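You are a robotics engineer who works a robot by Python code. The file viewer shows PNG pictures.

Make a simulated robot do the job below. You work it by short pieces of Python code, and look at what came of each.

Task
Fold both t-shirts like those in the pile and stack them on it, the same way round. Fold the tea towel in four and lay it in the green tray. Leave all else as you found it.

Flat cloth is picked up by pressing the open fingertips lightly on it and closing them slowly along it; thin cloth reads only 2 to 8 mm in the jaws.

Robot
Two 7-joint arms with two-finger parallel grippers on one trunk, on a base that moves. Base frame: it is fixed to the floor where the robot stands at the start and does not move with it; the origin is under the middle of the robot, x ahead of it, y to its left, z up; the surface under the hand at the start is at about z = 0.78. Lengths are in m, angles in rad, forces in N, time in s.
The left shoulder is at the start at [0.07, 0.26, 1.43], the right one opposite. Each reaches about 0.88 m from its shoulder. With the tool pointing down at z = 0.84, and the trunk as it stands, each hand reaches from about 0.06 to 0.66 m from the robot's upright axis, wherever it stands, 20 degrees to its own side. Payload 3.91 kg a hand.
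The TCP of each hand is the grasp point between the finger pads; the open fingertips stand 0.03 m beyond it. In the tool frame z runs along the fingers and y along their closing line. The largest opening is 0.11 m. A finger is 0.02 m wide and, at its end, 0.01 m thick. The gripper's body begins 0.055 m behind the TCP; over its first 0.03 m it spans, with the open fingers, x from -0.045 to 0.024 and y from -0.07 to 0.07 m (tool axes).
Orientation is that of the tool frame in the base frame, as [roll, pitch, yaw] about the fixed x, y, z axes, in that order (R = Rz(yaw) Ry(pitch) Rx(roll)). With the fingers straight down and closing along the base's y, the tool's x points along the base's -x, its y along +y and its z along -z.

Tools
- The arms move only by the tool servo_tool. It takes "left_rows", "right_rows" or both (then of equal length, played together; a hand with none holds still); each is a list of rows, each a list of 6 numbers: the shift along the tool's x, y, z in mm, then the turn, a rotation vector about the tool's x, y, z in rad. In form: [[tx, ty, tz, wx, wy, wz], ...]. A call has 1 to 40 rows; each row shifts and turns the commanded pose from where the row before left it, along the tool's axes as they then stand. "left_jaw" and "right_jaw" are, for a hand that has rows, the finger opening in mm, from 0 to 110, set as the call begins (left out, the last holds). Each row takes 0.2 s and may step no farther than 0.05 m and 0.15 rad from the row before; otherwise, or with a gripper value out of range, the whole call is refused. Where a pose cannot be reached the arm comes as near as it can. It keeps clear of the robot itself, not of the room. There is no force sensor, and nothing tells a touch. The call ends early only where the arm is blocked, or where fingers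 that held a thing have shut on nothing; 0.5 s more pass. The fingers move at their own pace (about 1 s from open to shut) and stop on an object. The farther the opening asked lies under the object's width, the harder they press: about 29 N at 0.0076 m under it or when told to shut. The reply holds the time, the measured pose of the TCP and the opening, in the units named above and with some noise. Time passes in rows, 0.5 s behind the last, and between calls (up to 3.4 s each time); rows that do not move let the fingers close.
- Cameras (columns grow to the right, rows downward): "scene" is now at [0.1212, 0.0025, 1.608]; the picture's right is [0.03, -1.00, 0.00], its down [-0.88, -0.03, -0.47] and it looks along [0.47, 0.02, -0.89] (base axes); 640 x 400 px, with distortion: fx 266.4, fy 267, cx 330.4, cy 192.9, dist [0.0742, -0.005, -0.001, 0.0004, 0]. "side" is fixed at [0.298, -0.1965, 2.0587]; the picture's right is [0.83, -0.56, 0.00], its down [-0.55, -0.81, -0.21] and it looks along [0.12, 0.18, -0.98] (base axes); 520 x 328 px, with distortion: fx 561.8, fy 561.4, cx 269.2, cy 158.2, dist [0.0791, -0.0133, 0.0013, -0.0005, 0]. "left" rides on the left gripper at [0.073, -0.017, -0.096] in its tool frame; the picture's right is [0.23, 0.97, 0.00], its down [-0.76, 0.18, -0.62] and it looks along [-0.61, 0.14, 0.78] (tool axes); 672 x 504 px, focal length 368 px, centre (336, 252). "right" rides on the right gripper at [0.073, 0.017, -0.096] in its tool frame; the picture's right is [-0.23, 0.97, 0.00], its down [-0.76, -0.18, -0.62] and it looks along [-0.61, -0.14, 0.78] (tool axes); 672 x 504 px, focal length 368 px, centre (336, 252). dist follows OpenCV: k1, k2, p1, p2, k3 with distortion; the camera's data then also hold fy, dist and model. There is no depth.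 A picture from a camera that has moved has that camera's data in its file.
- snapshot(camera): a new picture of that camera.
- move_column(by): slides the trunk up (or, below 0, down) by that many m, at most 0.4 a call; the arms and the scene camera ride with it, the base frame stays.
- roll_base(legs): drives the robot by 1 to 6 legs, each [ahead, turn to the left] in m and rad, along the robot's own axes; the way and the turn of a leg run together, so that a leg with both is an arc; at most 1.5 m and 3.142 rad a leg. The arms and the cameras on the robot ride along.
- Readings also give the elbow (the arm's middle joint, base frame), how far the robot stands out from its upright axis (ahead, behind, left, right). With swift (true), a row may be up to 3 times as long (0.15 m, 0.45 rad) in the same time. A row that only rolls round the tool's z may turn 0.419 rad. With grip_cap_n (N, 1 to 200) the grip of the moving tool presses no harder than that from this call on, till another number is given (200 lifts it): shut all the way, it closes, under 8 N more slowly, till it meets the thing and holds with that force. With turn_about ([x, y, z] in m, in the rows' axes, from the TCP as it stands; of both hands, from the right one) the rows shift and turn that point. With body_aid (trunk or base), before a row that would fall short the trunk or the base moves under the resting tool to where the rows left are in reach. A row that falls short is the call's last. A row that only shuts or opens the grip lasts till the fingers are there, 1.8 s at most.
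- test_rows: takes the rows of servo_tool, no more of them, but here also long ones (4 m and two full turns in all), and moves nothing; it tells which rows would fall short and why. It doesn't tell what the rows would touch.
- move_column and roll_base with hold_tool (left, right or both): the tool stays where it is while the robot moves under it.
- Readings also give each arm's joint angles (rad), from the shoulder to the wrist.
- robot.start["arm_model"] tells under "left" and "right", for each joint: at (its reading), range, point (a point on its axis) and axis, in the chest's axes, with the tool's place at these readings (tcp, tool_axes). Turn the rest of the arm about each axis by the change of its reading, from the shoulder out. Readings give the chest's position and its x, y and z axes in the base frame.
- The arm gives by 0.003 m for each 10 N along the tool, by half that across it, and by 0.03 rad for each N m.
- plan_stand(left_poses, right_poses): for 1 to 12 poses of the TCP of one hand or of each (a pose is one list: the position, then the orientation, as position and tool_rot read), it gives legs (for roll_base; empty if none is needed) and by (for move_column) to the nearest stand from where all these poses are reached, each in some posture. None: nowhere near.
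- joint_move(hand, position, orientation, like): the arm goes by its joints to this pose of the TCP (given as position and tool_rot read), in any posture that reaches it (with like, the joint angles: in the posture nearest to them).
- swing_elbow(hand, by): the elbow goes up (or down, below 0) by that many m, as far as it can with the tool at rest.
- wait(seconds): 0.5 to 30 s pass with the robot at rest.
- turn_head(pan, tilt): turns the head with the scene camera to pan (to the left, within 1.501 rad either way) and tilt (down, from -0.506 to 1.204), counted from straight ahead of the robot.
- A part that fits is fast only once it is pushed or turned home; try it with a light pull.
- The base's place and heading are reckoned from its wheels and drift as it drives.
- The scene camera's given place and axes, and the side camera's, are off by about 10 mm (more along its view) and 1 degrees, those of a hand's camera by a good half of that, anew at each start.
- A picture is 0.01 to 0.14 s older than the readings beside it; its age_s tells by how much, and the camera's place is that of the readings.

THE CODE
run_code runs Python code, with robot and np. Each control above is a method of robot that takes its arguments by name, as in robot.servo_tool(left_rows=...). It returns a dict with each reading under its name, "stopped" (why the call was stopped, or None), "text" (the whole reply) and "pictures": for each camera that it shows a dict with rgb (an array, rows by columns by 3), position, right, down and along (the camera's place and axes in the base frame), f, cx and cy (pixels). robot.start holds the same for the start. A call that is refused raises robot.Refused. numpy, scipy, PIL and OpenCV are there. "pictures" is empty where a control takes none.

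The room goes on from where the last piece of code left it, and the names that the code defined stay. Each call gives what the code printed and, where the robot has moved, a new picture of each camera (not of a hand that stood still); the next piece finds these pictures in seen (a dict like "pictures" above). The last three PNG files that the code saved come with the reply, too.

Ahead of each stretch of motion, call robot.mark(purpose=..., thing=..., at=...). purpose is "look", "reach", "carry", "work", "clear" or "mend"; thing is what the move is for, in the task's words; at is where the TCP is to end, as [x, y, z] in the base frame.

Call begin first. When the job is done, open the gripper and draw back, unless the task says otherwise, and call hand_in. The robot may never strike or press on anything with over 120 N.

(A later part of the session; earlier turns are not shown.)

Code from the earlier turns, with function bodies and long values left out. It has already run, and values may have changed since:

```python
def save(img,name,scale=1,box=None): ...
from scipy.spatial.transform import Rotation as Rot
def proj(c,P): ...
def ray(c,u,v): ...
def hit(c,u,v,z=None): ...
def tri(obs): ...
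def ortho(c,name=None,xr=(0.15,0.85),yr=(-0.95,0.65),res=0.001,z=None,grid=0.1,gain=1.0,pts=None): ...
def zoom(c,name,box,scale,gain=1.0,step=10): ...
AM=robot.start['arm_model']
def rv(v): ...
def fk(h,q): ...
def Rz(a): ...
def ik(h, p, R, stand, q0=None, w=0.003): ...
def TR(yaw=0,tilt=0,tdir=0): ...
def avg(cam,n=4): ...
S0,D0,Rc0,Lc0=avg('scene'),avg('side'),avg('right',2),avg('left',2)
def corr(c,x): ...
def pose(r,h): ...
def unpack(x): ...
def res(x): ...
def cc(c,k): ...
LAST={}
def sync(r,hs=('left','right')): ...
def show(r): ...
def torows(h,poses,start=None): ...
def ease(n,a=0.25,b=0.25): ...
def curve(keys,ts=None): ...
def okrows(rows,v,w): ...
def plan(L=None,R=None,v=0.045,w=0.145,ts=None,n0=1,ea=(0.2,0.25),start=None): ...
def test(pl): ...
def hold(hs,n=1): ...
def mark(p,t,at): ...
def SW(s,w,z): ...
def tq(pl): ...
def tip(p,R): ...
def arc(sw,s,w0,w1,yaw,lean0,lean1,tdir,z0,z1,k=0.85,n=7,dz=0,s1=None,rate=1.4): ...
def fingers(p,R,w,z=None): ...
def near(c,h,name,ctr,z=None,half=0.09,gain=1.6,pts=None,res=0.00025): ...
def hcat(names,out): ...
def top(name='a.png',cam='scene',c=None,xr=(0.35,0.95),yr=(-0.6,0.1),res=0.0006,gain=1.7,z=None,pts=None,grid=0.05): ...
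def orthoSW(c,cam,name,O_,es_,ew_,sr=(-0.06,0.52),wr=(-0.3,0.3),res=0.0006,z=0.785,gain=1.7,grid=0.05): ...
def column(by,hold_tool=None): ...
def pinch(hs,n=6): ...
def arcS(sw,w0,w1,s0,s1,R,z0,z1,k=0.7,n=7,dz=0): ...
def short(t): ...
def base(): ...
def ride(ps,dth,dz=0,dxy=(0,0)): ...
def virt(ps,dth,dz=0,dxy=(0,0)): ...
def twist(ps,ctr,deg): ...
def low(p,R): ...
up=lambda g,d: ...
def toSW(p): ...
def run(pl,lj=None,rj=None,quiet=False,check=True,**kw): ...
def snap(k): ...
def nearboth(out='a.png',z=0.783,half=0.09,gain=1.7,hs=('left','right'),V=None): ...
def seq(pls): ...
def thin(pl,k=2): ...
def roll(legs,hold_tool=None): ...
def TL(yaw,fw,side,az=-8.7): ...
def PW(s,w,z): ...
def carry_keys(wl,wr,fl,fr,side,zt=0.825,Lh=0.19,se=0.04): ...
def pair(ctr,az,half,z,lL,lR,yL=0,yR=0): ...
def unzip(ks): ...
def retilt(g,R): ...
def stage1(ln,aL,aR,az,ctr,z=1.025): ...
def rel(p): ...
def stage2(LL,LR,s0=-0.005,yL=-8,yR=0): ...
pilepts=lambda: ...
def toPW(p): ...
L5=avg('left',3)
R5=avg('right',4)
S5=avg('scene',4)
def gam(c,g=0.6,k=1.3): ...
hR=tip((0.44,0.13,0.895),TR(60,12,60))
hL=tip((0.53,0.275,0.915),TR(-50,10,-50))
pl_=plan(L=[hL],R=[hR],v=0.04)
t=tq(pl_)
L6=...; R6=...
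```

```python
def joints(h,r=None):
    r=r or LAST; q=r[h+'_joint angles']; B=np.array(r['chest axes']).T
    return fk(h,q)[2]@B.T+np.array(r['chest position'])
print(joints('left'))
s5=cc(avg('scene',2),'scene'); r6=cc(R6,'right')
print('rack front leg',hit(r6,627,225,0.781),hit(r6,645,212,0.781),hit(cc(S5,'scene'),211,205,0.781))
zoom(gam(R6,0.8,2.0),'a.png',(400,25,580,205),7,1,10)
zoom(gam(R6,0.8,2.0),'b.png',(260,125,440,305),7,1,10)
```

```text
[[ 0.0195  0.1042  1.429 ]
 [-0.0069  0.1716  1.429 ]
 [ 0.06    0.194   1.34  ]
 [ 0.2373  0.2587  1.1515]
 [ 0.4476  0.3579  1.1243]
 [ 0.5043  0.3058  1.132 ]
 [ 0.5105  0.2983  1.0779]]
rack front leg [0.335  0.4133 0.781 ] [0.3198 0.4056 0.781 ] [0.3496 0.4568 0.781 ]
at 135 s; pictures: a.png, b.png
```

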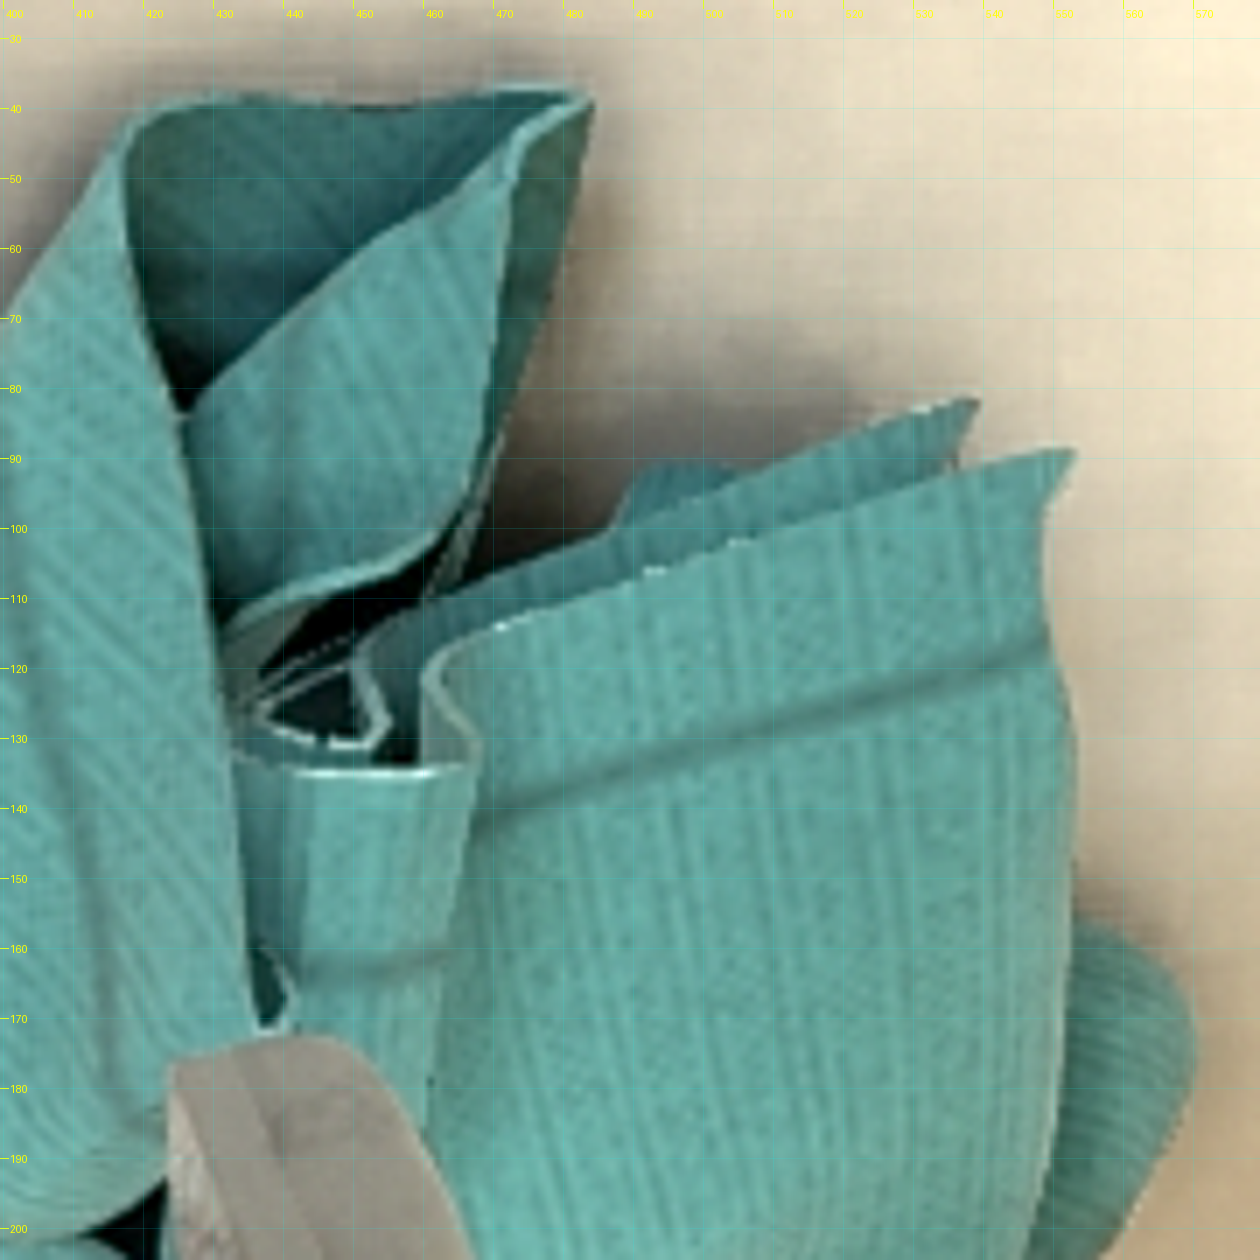

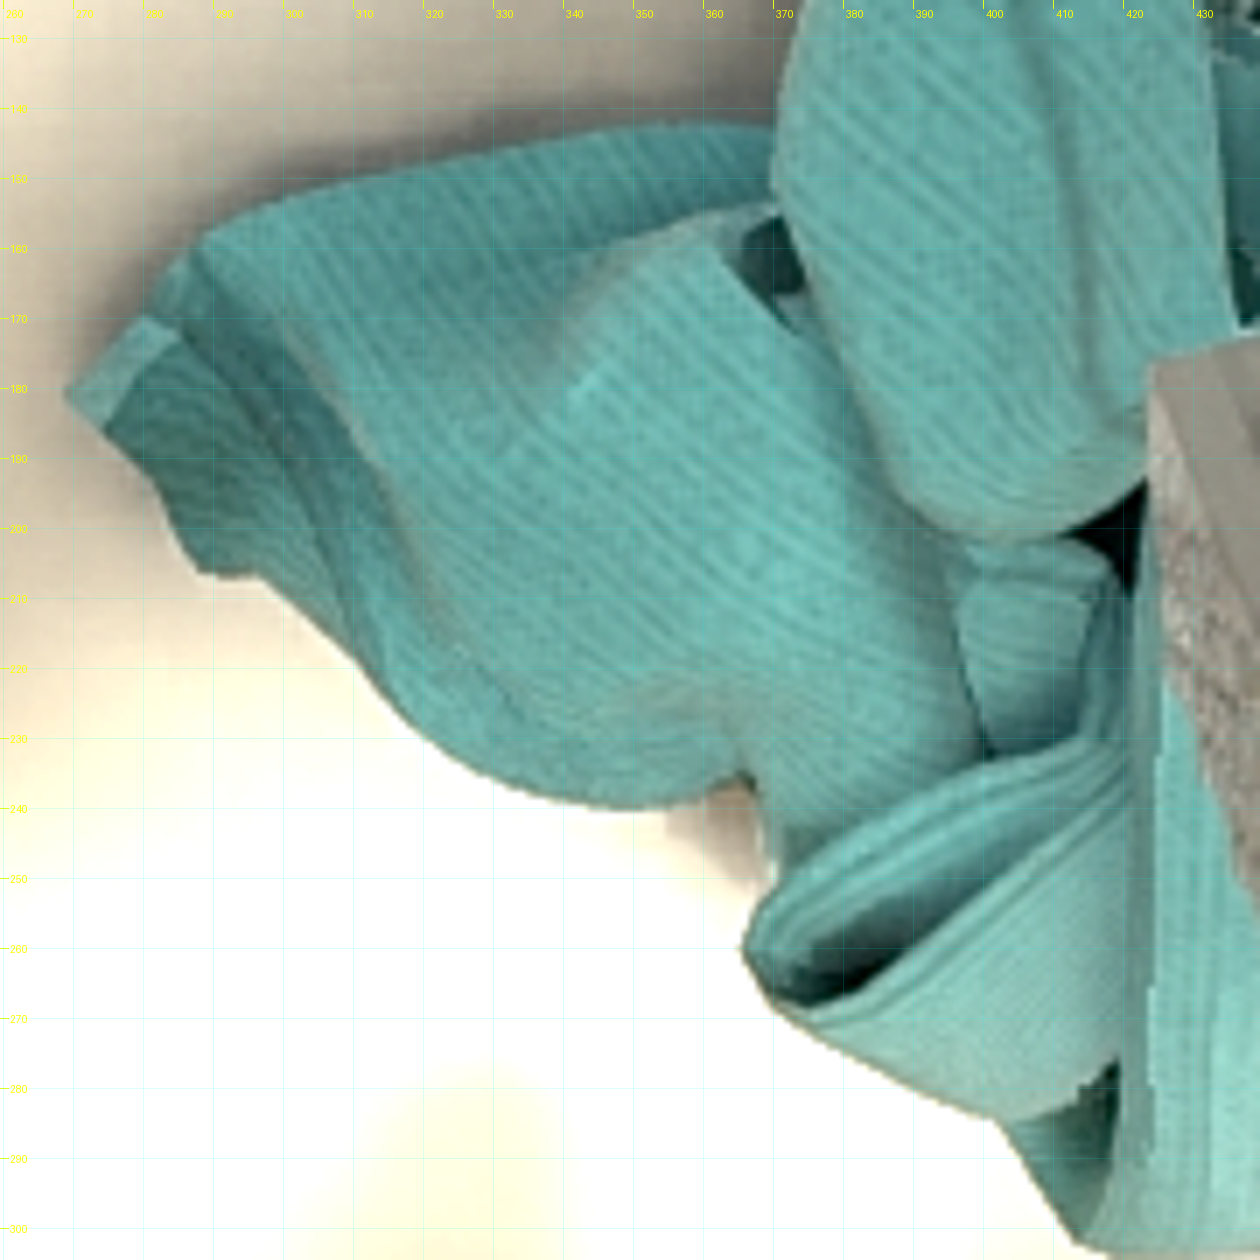

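```python
r5=cc(R5,'right'); l5=cc(L5,'left'); l6=cc(L6,'left')
for nm,o in (('cuff sharp',[(r6,483,39),(r5,508,167)]),('cuff right',[(r6,418,44),(r5,472,163)]),('cuff top',[(r6,437,171),(l5,485,32)]),('collar tip',[(r6,269,181),(r5,361,203),(l5,294,9)]),('hem c',[(r6,553,89),(r5,539,193)]),('armhole',[(r6,367,263),(l5,360,147),(l6,210,112)]),('inner fold',[(r6,425,84),(r5,470,183)])):
    p,e=tri(o); print(nm,np.round(p,3),np.round(e,4))
def jac(h,q):
    p,R,pts=fk(h,q); m=AM[h]; J=np.zeros((6,7)); A=np.eye(3)
    for i in range(7):
        a=np.array(m['axis'][i]); a=a/np.linalg.norm(a); w=A@a
        J[:3,i]=np.cross(w,p-pts[i]); J[3:,i]=w; A=A@rv(a*(q[i]-m['at'][i]))
    return p,R,pts,J
def predict(h,poses,q0=None,chest=None,sub=3):
    B=np.array(LAST['chest axes']).T; o=np.array(LAST['chest position'])
    q=np.array(LAST[h+'_joint angles'] if q0 is None else q0,float); rg=np.array(AM[h]['range']); out=[]
    for P_,R_ in poses:
        for it in range(12):
            p,R,pts,J=jac(h,q); e=np.r_[B.T@(P_-o)-p,Rot.from_matrix(B.T@R_@R.T).as_rotvec()]
            n=np.linalg.norm(e); e=e*min(1,0.05/max(n,1e-9))
            free=np.ones(7)
            for k in range(3):
                Jf=J*free; dq=Jf.T@np.linalg.solve(Jf@Jf.T+1e-5*np.eye(6),e)
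                bad=((q+dq<rg[:,0]+0.03)|(q+dq>rg[:,1]-0.03))&(free>0)
                if not bad.any(): break
                free[bad]=0
            q=np.clip(q+dq,rg[:,0]+0.03,rg[:,1]-0.03)
        out.append((q.copy(),fk(h,q)[2]@B.T+o))
    return out
for h,q0 in (('left',[0.2,0.13,-0.47,1.76,-0.46,-1.46,1.44]),('right',[-0.04,0.48,-0.96,2.17,0.22,-1.25,0.1])):
    o=predict(h,pl_[h],q0); print(h,np.round(o[-1][0],2),LAST[h+'_joint angles'])
```

```text
cuff sharp [0.362 0.172 0.787] [0.0001 0.0001]
cuff right [0.389 0.152 0.783] [0.0005 0.0005]
cuff top [0.412 0.185 0.843] [0.0005 0.0005]
collar tip [0.52  0.155 0.785] [0.0006 0.0006 0.    ]
hem c [0.345 0.217 0.801] [0.0005 0.0005]
armhole [0.487 0.218 0.847] [0.0011 0.0014 0.0008]
inner fold [0.397 0.167 0.794] [0.0002 0.0002]
left [ 0.73  0.04 -0.05  0.84 -1.32 -1.33  0.09] [0.67, -0.031, 0.127, 0.922, -1.199, -1.496, -0.124]
right [ 0.28 -0.21 -0.61  1.41 -0.15 -1.55  0.12] [0.456, -0.173, -0.586, 1.255, -1.157, -1.429, 1.103]
at 135 s; pictures: none, as the robot has not moved
```

```python
RR=TR(78,10,78); gR=low((0.389,0.153,0.782),RR)
hL=tip((0.50,0.27,0.935),TR(0,20,5))
pl_=plan(L=[tip((0.515,0.265,0.925),TR(-25,15,-15)),hL],R=[up(gR,0.075),gR],v=0.03,ts=[0,0.5,1],ea=(0.15,0.45))
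o=predict('left',pl_['left']); print([np.round(x[1][4],3) for x in o[::3]],np.round(o[-1][0],2))
mark('reach','teal t-shirt',gR[0])
r=run(pl_,lj=70,rj=74); print(joints('left')[3:6])
nearboth(z=0.785,hs=('right',),gain=2.5)
```

```text
[array([0.443, 0.353, 1.123]), array([0.396, 0.322, 1.12 ]), array([0.364, 0.303, 1.122])] [ 0.34 -0.06  0.04  1.53 -0.87 -1.52  0.48]
t 137.2 stopped None base [0.0245, -0.0957, 0.374] chest z 1.4288
  left [0.4893 0.269  0.9636] w 0.0699 err [-0.5 -0.1  0.4] [-0.     0.002 -0.003] elbow [0.147, 0.207, 1.083] q [ 0.34 -0.06  0.05  1.53 -0.87 -1.53  0.47]
  right [0.3899 0.1578 0.8139] w 0.0738 err [-0.1  0.3  0.6] [-0.001  0.002  0.001] elbow [0.34, -0.138, 1.131] q [ 0.57 -0.21 -1.07  0.79 -0.71 -0.95  0.73]
[[0.1468 0.207  1.0834]
 [0.3587 0.2986 1.1229]
 [0.4249 0.2634 1.1423]]
at 137 s; pictures: scene, right, left, side, a.png
```

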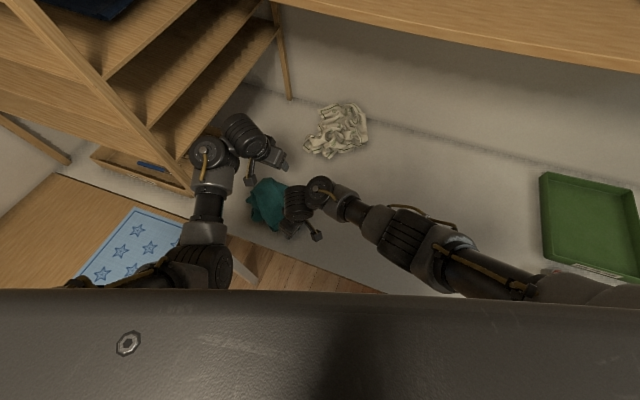

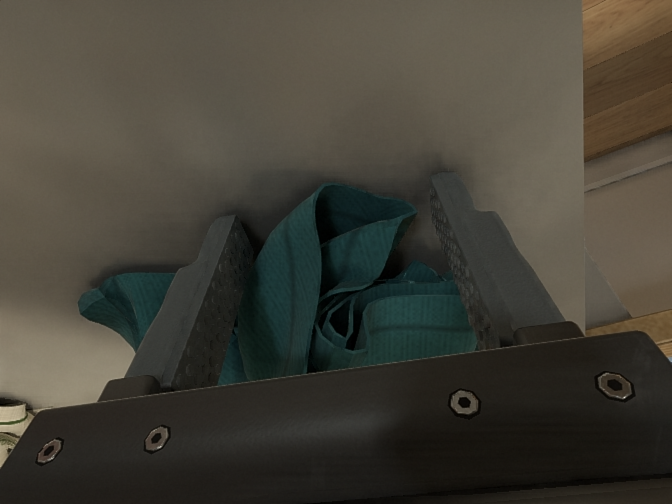

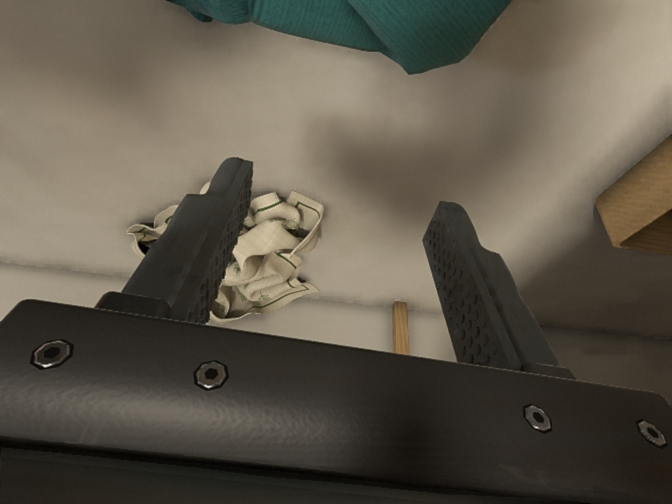

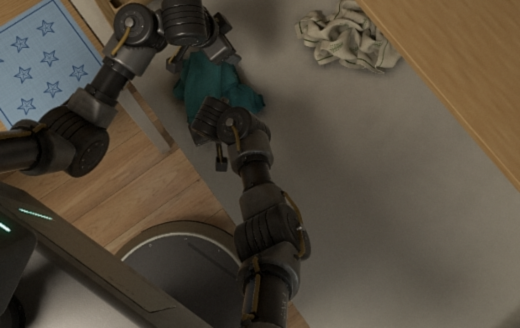

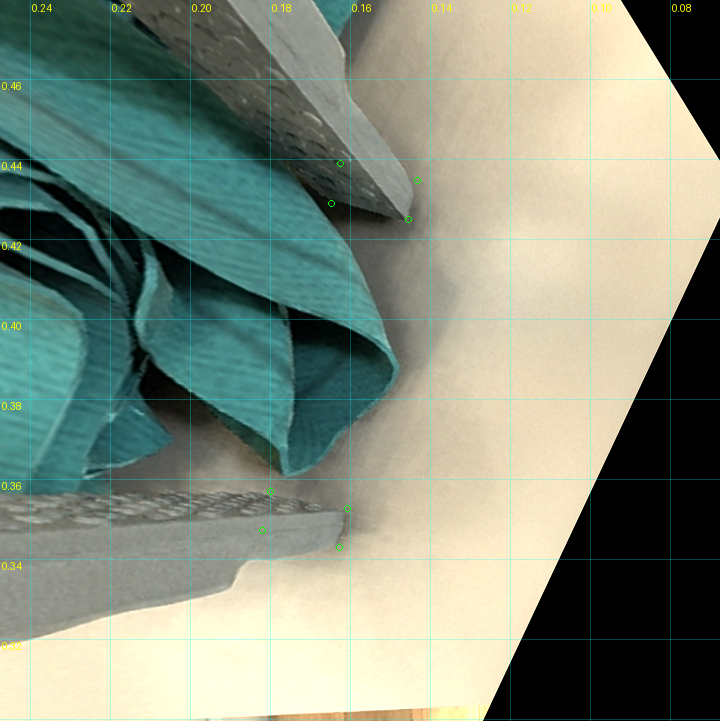

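```python
mark('work','teal t-shirt',gR[0]+[0,0.006,0])
r=run({'right':[(gR[0]+[0.001,0.004,0],RR),(gR[0]+[0.001,0.007,0],RR)]+[(gR[0]+[0.001,0.007,0],RR)]*4},rj=0,grip_cap_n=20)
print(r['right_grip_width'])
kR=[tip((0.40,0.14,0.92),TR(72,30,68)),tip((0.45,0.10,1.13),TR(62,55,60)),tip((0.49,0.08,1.35),TR(55,78,55))]
pl_=plan(R=kR,v=0.045); o=predict('right',pl_['right']); print(len(o),np.round(o[-1][0],2),o[-1][1][3:6]); print(short(tq(pl_)))
```

```text
t 139.4 stopped None base [0.0245, -0.0957, 0.374] chest z 1.4291
  left [0.4895 0.2691 0.9636] w 0.0699 err [-0.3 -0.   0.4] [-0.     0.002 -0.003] elbow [0.147, 0.207, 1.084] q [ 0.34 -0.06  0.05  1.53 -0.87 -1.53  0.47]
  right [0.3907 0.165  0.8134] w 0.0179 err [-0.3  0.5  0.1] [-0.001  0.002  0.003] elbow [0.351, -0.121, 1.148] q [ 0.65 -0.24 -1.2   0.7  -0.76 -0.83  0.86]
0.0179
17 [ 1.54  0.37 -1.36  2.44 -1.42 -1.22  2.83] [[ 0.5609 -0.2803  1.4232]
 [ 0.4039 -0.111   1.462 ]
 [ 0.3925 -0.0887  1.3887]]
every row is in reach
at 140 s; pictures: scene, right, side
```

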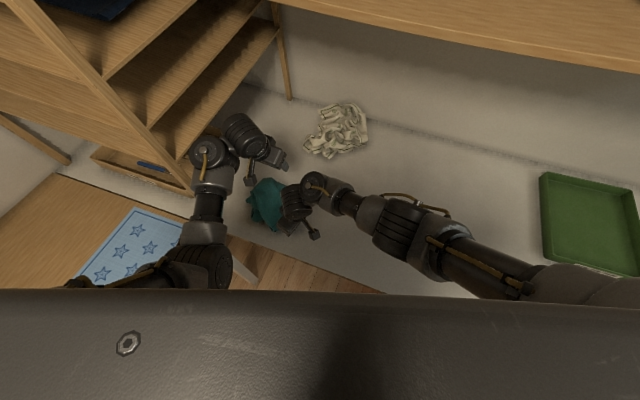

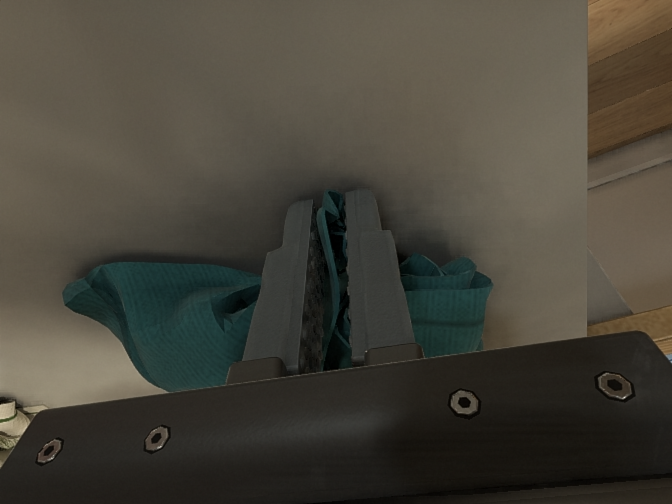

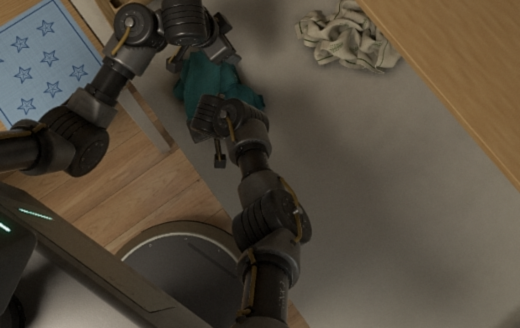

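```python
def shelf_clear(pts):
    """least clearance of the arm's links to the wall shelf and to the rack"""
    q=[];rad=[]
    for a,b,r_ in ((1,3,0.06),(3,4,0.06),(4,5,0.055)):
        for t in np.linspace(0,1,8): q.append(pts[a]*(1-t)+pts[b]*t); rad.append(r_)
    q=np.array(q); rad=np.array(rad)
    dx=np.maximum(0,(0.605-0.04*q[:,1])-q[:,0]); dz=np.maximum(0,np.maximum(1.31-q[:,2],q[:,2]-1.40))
    a=(np.hypot(dx,dz)-rad).min()
    b=(np.hypot(np.maximum(0,0.315-q[:,0]),np.maximum(0,0.405+0.05*(q[:,0]-0.32)-q[:,1]))-rad).min()
    c=(q[:,2]-rad-0.78).min()
    return np.array([a,b,c])
def preview(pl):
    for h,ps_ in pl.items():
        o=predict(h,ps_); cl_=np.min([shelf_clear(x[1]) for x in o],0)
        print(' ',h,'q',np.round(o[-1][0],2),'elbow',np.round(o[-1][1][3],2),'clear shelf/rack/table',np.round(cl_,3),'q6 min',round(min(x[0][5] for x in o),2))
for ks in ([((0.40,0.14,0.92),(72,40,60)),((0.44,0.10,1.12),(55,80,45)),((0.47,0.06,1.35),(45,110,40))],
           [((0.40,0.14,0.92),(72,40,60)),((0.44,0.10,1.12),(70,80,40)),((0.47,0.06,1.35),(70,115,35))],
           [((0.40,0.14,0.92),(72,40,70)),((0.42,0.12,1.12),(65,80,65)),((0.44,0.10,1.35),(60,110,60))]):
    pl_=plan(R=[tip(p,TR(*o)) for p,o in ks],v=0.045); preview(pl_); print(len(pl_['right']),short(tq(pl_)))
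```

```text
right q [ 0.58  0.14 -1.52  2.43  1.43 -0.4  -0.63] elbow [ 0.39 -0.26  1.11] clear shelf/rack/table [0.13  0.225 0.169] q6 min -1.19
19 every row is in reach
  right q [ 1.94 -0.08 -2.34  1.98 -0.45 -1.93  2.24] elbow [ 0.5  -0.13  1.54] clear shelf/rack/table [0.056 0.225 0.169] q6 min -1.93
19 right: row 13, 14, 15, 16, 17, 19 (row 13: joint 3, 6 at its end (1 is at the shoulder); short by 0.035 m and 0.122 rad; another posture of the arm reaches the last pose; )
  right q [ 0.51  0.29 -1.27  2.38  0.77 -0.52  0.01] elbow [ 0.39 -0.32  1.11] clear shelf/rack/table [0.219 0.226 0.169] q6 min -0.96
18 every row is in reach
at 140 s; pictures: scene, right, side
```

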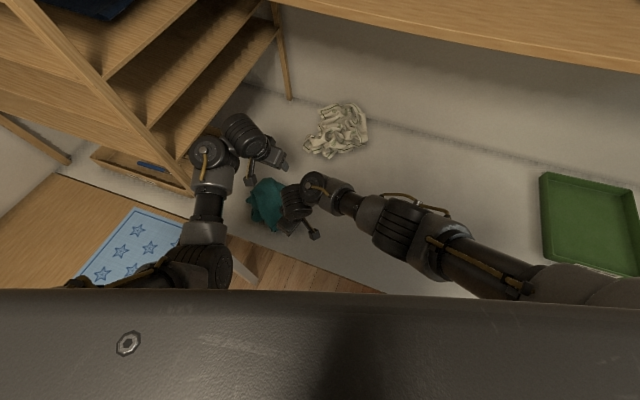

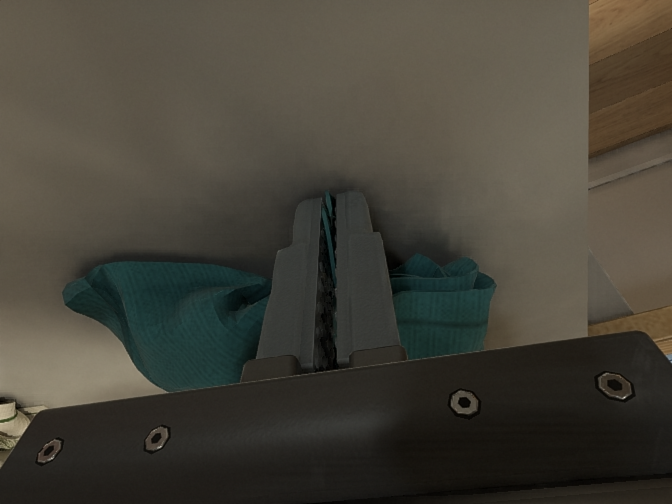

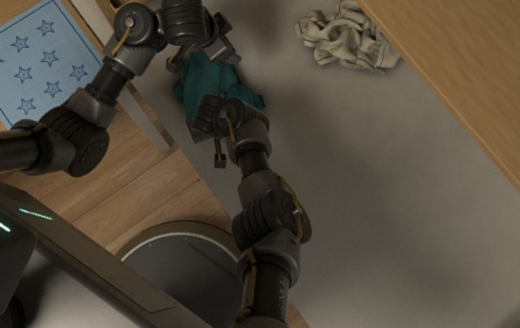

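```python
ks=[((0.40,0.13,0.92),(72,40,70)),((0.425,0.10,1.12),(65,80,65)),((0.45,0.08,1.36),(60,108,60))]
pl_=plan(R=[tip(p,TR(*o)) for p,o in ks],v=0.045); preview(pl_)
mark('work','teal t-shirt',pl_['right'][-1][0])
r=run(pl_,rj=0,grip_cap_n=28)
```

```text
right q [ 0.51  0.33 -1.2   2.45  0.72 -0.62  0.04] elbow [ 0.39 -0.33  1.11] clear shelf/rack/table [0.209 0.226 0.169] q6 min -0.97
t 144.5 stopped None base [0.0245, -0.0957, 0.374] chest z 1.4292
  left [0.4895 0.2692 0.9636] w 0.0699 err [-0.3  0.1  0.4] [-0.     0.002 -0.003] elbow [0.147, 0.208, 1.084] q [ 0.34 -0.06  0.04  1.53 -0.87 -1.53  0.47]
  right [0.4349 0.0552 1.3512] w 0.0041 err [-0.8 -0.1  0.5] [ 0.001  0.003 -0.004] elbow [0.39, -0.332, 1.112] q [ 0.5   0.32 -1.2   2.46  0.72 -0.62  0.03]
at 145 s; pictures: scene, right, side
```

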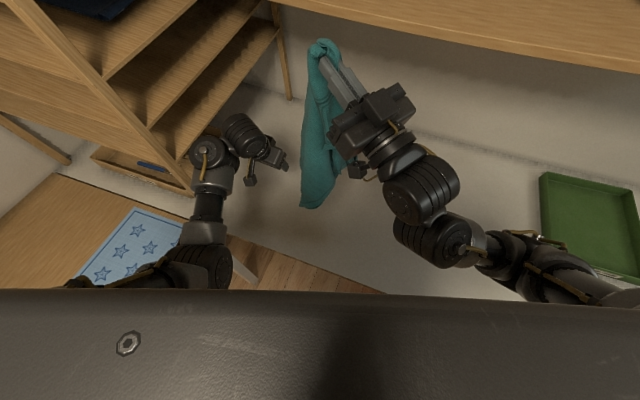

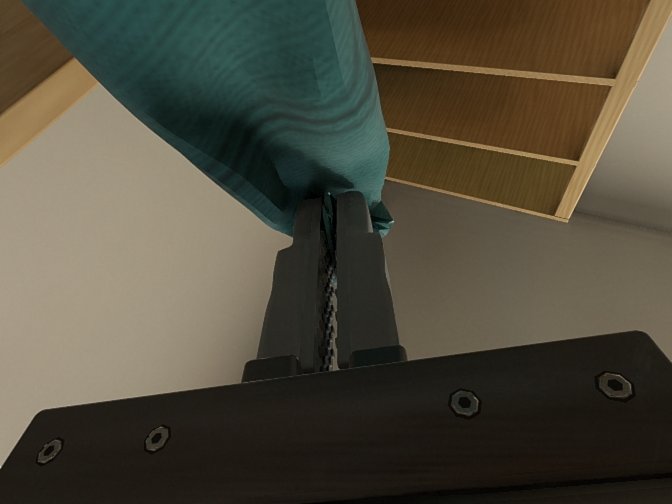

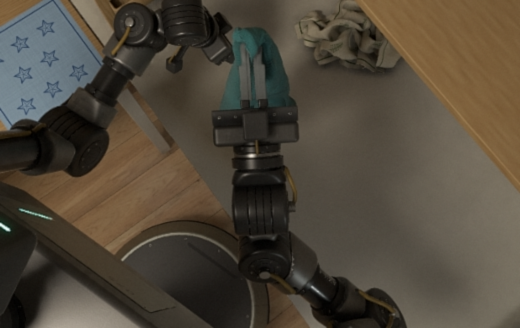

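```python
S7=avg('scene',5)
zoom(gam(S7,0.8,2.0),'a.png',(270,30,390,220),6,1,10)
zoom(gam(snap('left'),0.8,1.6),'b.png',(0,0,672,504),1.5,1,0)
```

```text
at 146 s; pictures: a.png, b.png
```

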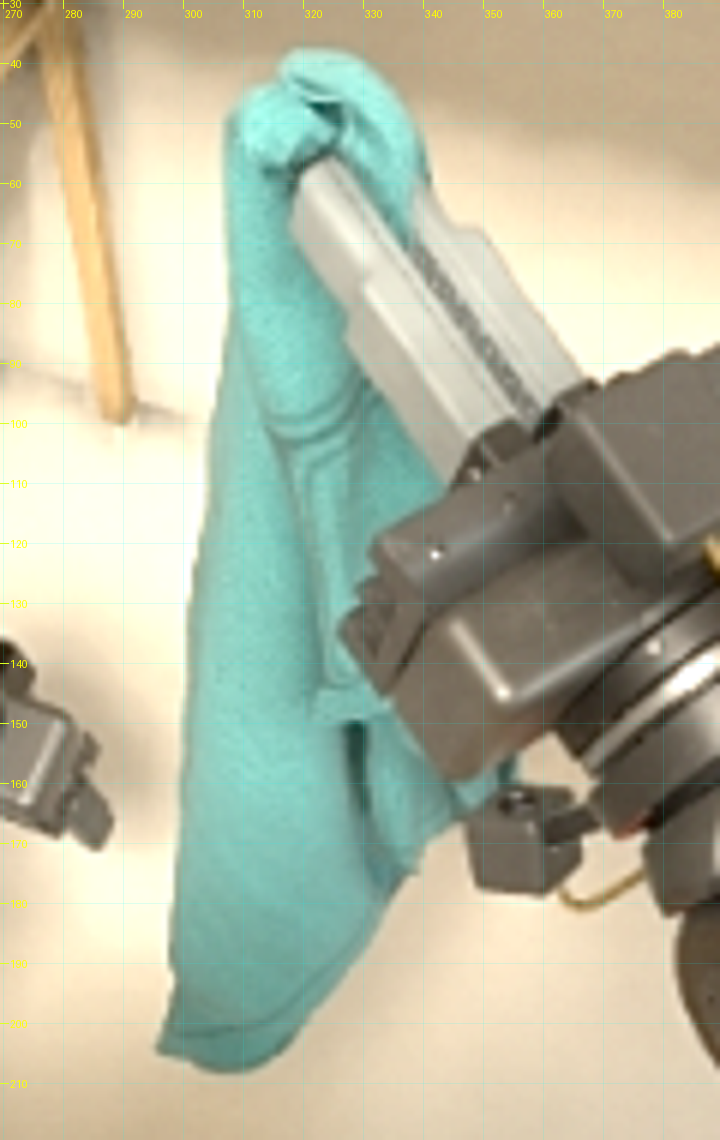

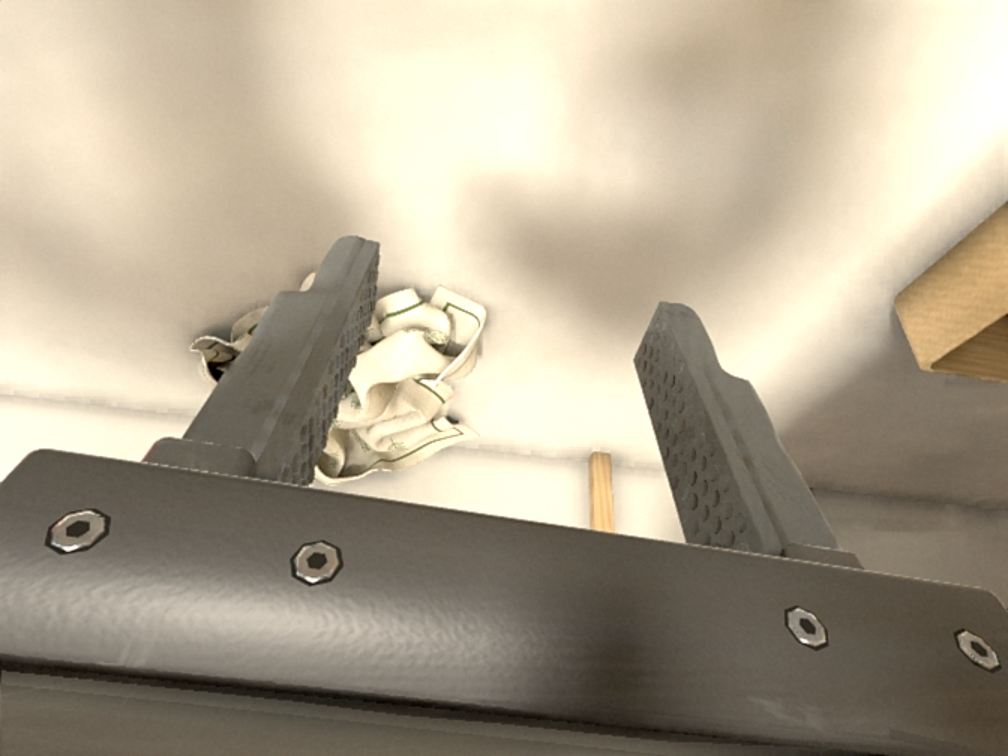

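```python
ks=[((0.46,0.02,1.26),(58,95,55)),((0.50,-0.18,1.06),(48,60,35)),((0.55,-0.41,0.84),(35,25,5))]
pl_=plan(R=[tip(p,TR(*o)) for p,o in ks],v=0.045); preview(pl_); print(len(pl_['right']))
mark('work','teal t-shirt',pl_['right'][-1][0])
r=run(pl_)
S8=avg('scene',4); D8=avg('side',4)
top('a.png',c=gam(S8,0.8,1.4),xr=(0.28,0.75),yr=(-0.5,0.25),res=0.0005,z=0.80,gain=1)
top('b.png',cam='side',c=gam(D8,0.8,1.5),xr=(0.28,0.75),yr=(-0.5,0.25),res=0.0005,z=0.80,gain=1)
```

```text
right q [-0.26  0.89 -0.28  1.75 -0.49 -0.77  0.9 ] elbow [ 0.26 -0.59  1.19] clear shelf/rack/table [0.21  0.455 0.204] q6 min -0.85
20
t 150.5 stopped None base [0.0245, -0.0957, 0.374] chest z 1.4292
  left [0.4896 0.2689 0.9637] w 0.0699 err [-0.2 -0.2  0.5] [-0.     0.002 -0.003] elbow [0.147, 0.208, 1.084] q [ 0.34 -0.06  0.04  1.53 -0.87 -1.53  0.47]
  right [ 0.5367 -0.4108  0.8674] w 0.0041 err [-0.7  0.3  0.2] [0.001 0.    0.003] elbow [0.258, -0.595, 1.187] q [-0.26  0.9  -0.29  1.75 -0.48 -0.77  0.91]
at 151 s; pictures: scene, right, side, a.png, b.png
```

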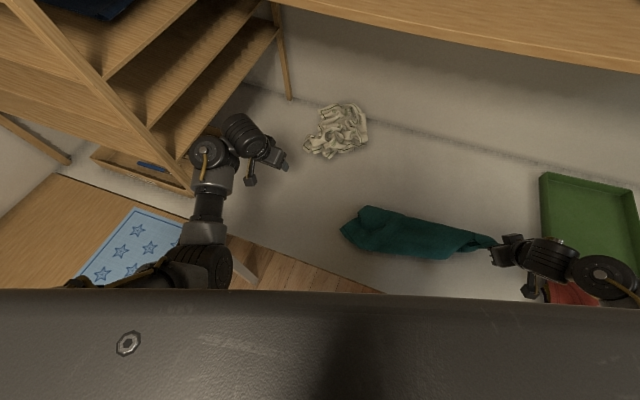

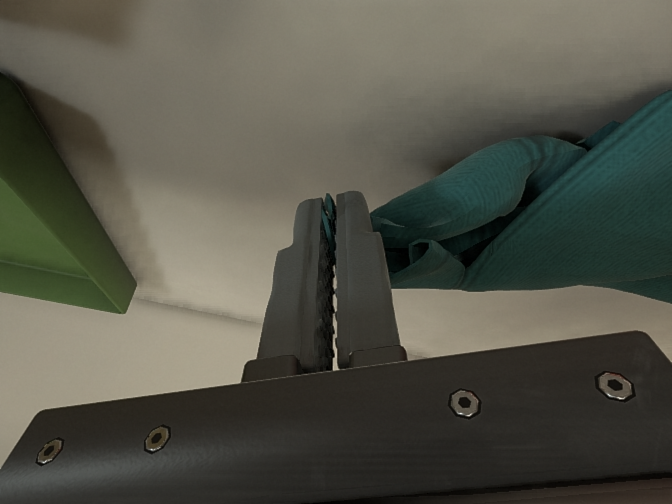

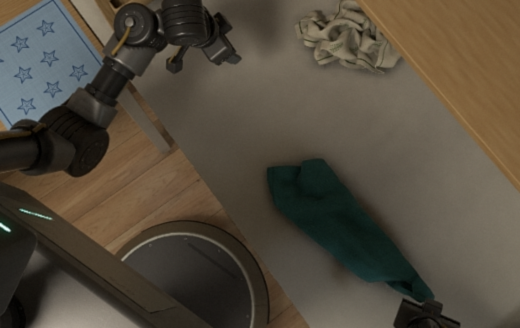

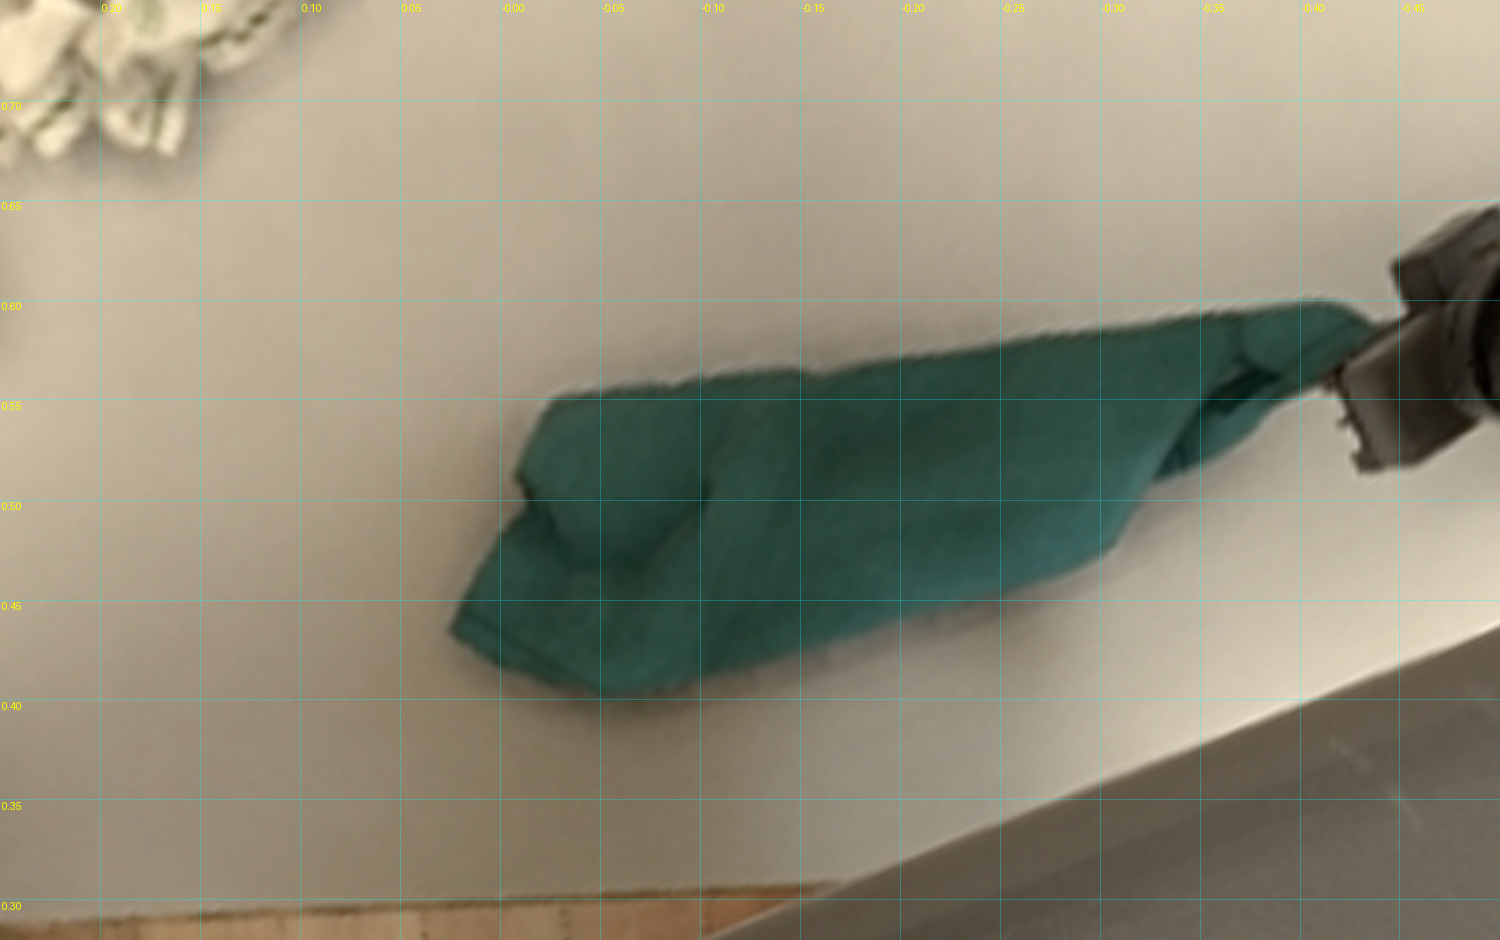

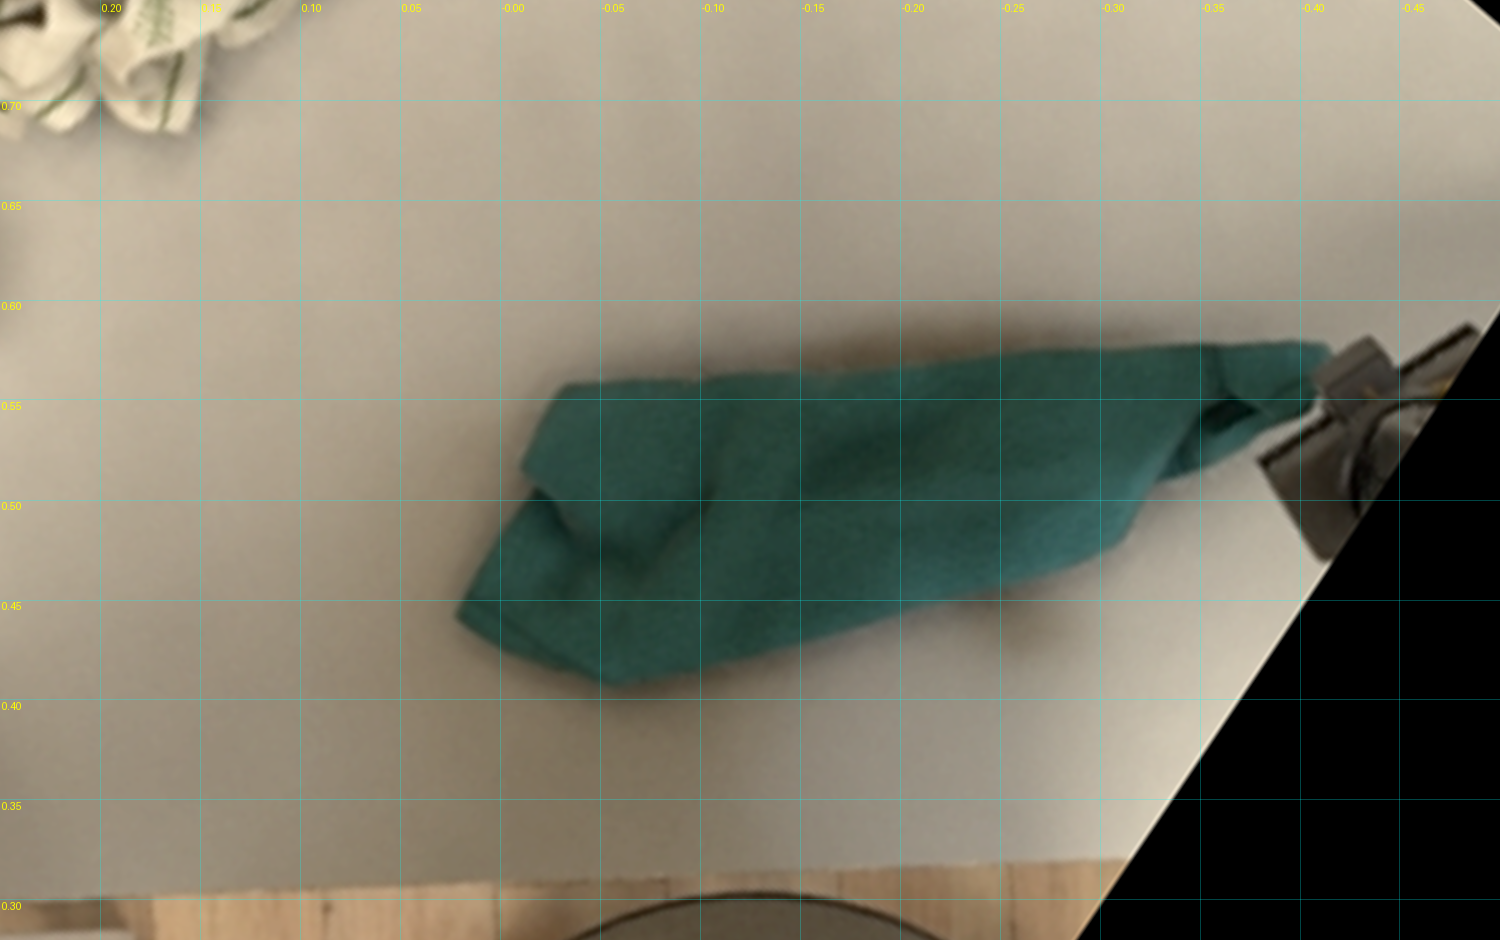

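```python
hL=tip((0.50,0.02,0.885),TR(-70,22,-70))
pl_=plan(L=[hL],v=0.045); preview(pl_)
mark('reach','teal t-shirt',hL[0])
r=run(pl_,lj=90)
L9=avg('left',3); zoom(gam(L9,0.8,2.0),'a.png',(0,0,672,360),2.2,1,20)
```

```text
left q [ 0.47 -0.23 -0.23  1.06 -1.17 -1.27 -0.12] elbow [0.21 0.16 1.12] clear shelf/rack/table [0.185 0.051 0.243] q6 min -1.52
t 153.5 stopped None base [0.0245, -0.0957, 0.374] chest z 1.4287
  left [0.496  0.0303 0.9131] w 0.0898 err [-0.2 -0.3  0.3] [ 0.002  0.001 -0.   ] elbow [0.213, 0.169, 1.119] q [ 0.5  -0.19 -0.32  1.04 -1.23 -1.2  -0.  ]
  right [ 0.5363 -0.4112  0.867 ] w 0.0041 err [-1.1 -0.1 -0.2] [0.001 0.    0.003] elbow [0.258, -0.596, 1.187] q [-0.26  0.9  -0.29  1.75 -0.48 -0.77  0.91]
at 153 s; pictures: scene, left, side, a.png
```

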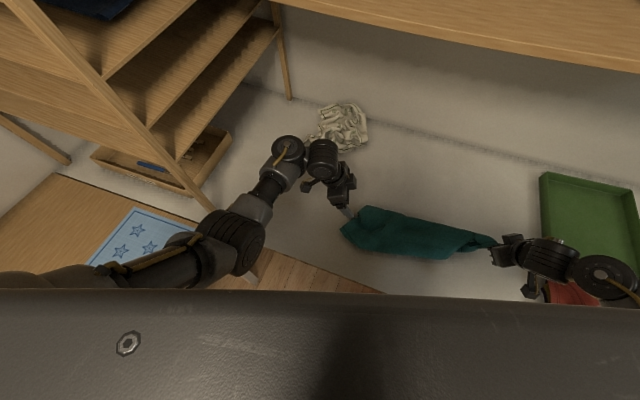

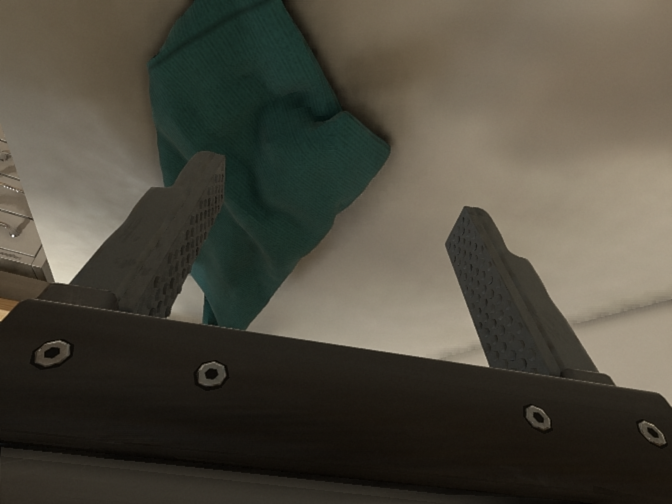

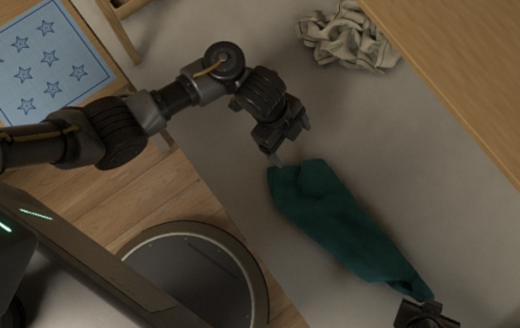

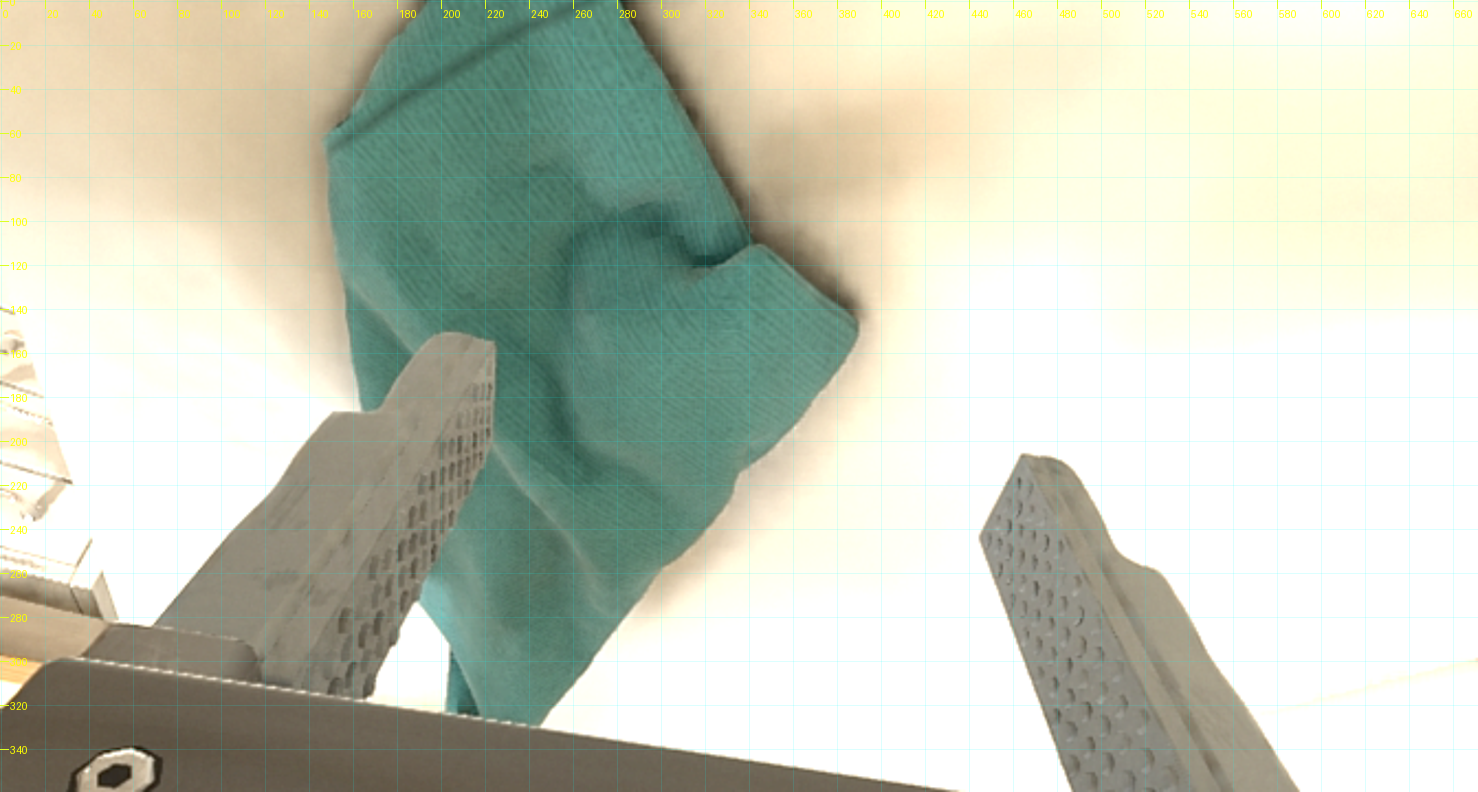

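```python
RL=TR(19,8,19); gL=low((0.438,0.005,0.7805),RL)
pl_=plan(L=[tip((0.47,0.015,0.86),TR(-15,14,-15)),up(gL,0.04)],v=0.04); preview(pl_)
mark('reach','teal t-shirt',gL[0])
r=run(pl_,lj=40)
nearboth(z=0.785,hs=('left',),gain=2.8)
```

```text
left q [ 0.31 -0.16 -0.83  1.21 -0.14 -1.44  0.94] elbow [0.15 0.14 1.08] clear shelf/rack/table [0.202 0.176 0.204] q6 min -1.44
t 157.5 stopped None base [0.0245, -0.0957, 0.374] chest z 1.4294
  left [0.4432 0.0067 0.8521] w 0.0401 err [-0.2 -0.2  0.5] [-0.001 -0.001 -0.002] elbow [0.171, 0.161, 1.094] q [ 0.39 -0.14 -0.85  1.16 -0.61 -1.39  1.41]
  right [ 0.5361 -0.4113  0.8671] w 0.0041 err [-1.3 -0.2 -0.1] [0.001 0.    0.003] elbow [0.258, -0.596, 1.187] q [-0.26  0.9  -0.29  1.75 -0.48 -0.77  0.91]
at 158 s; pictures: scene, left, side, a.png
```

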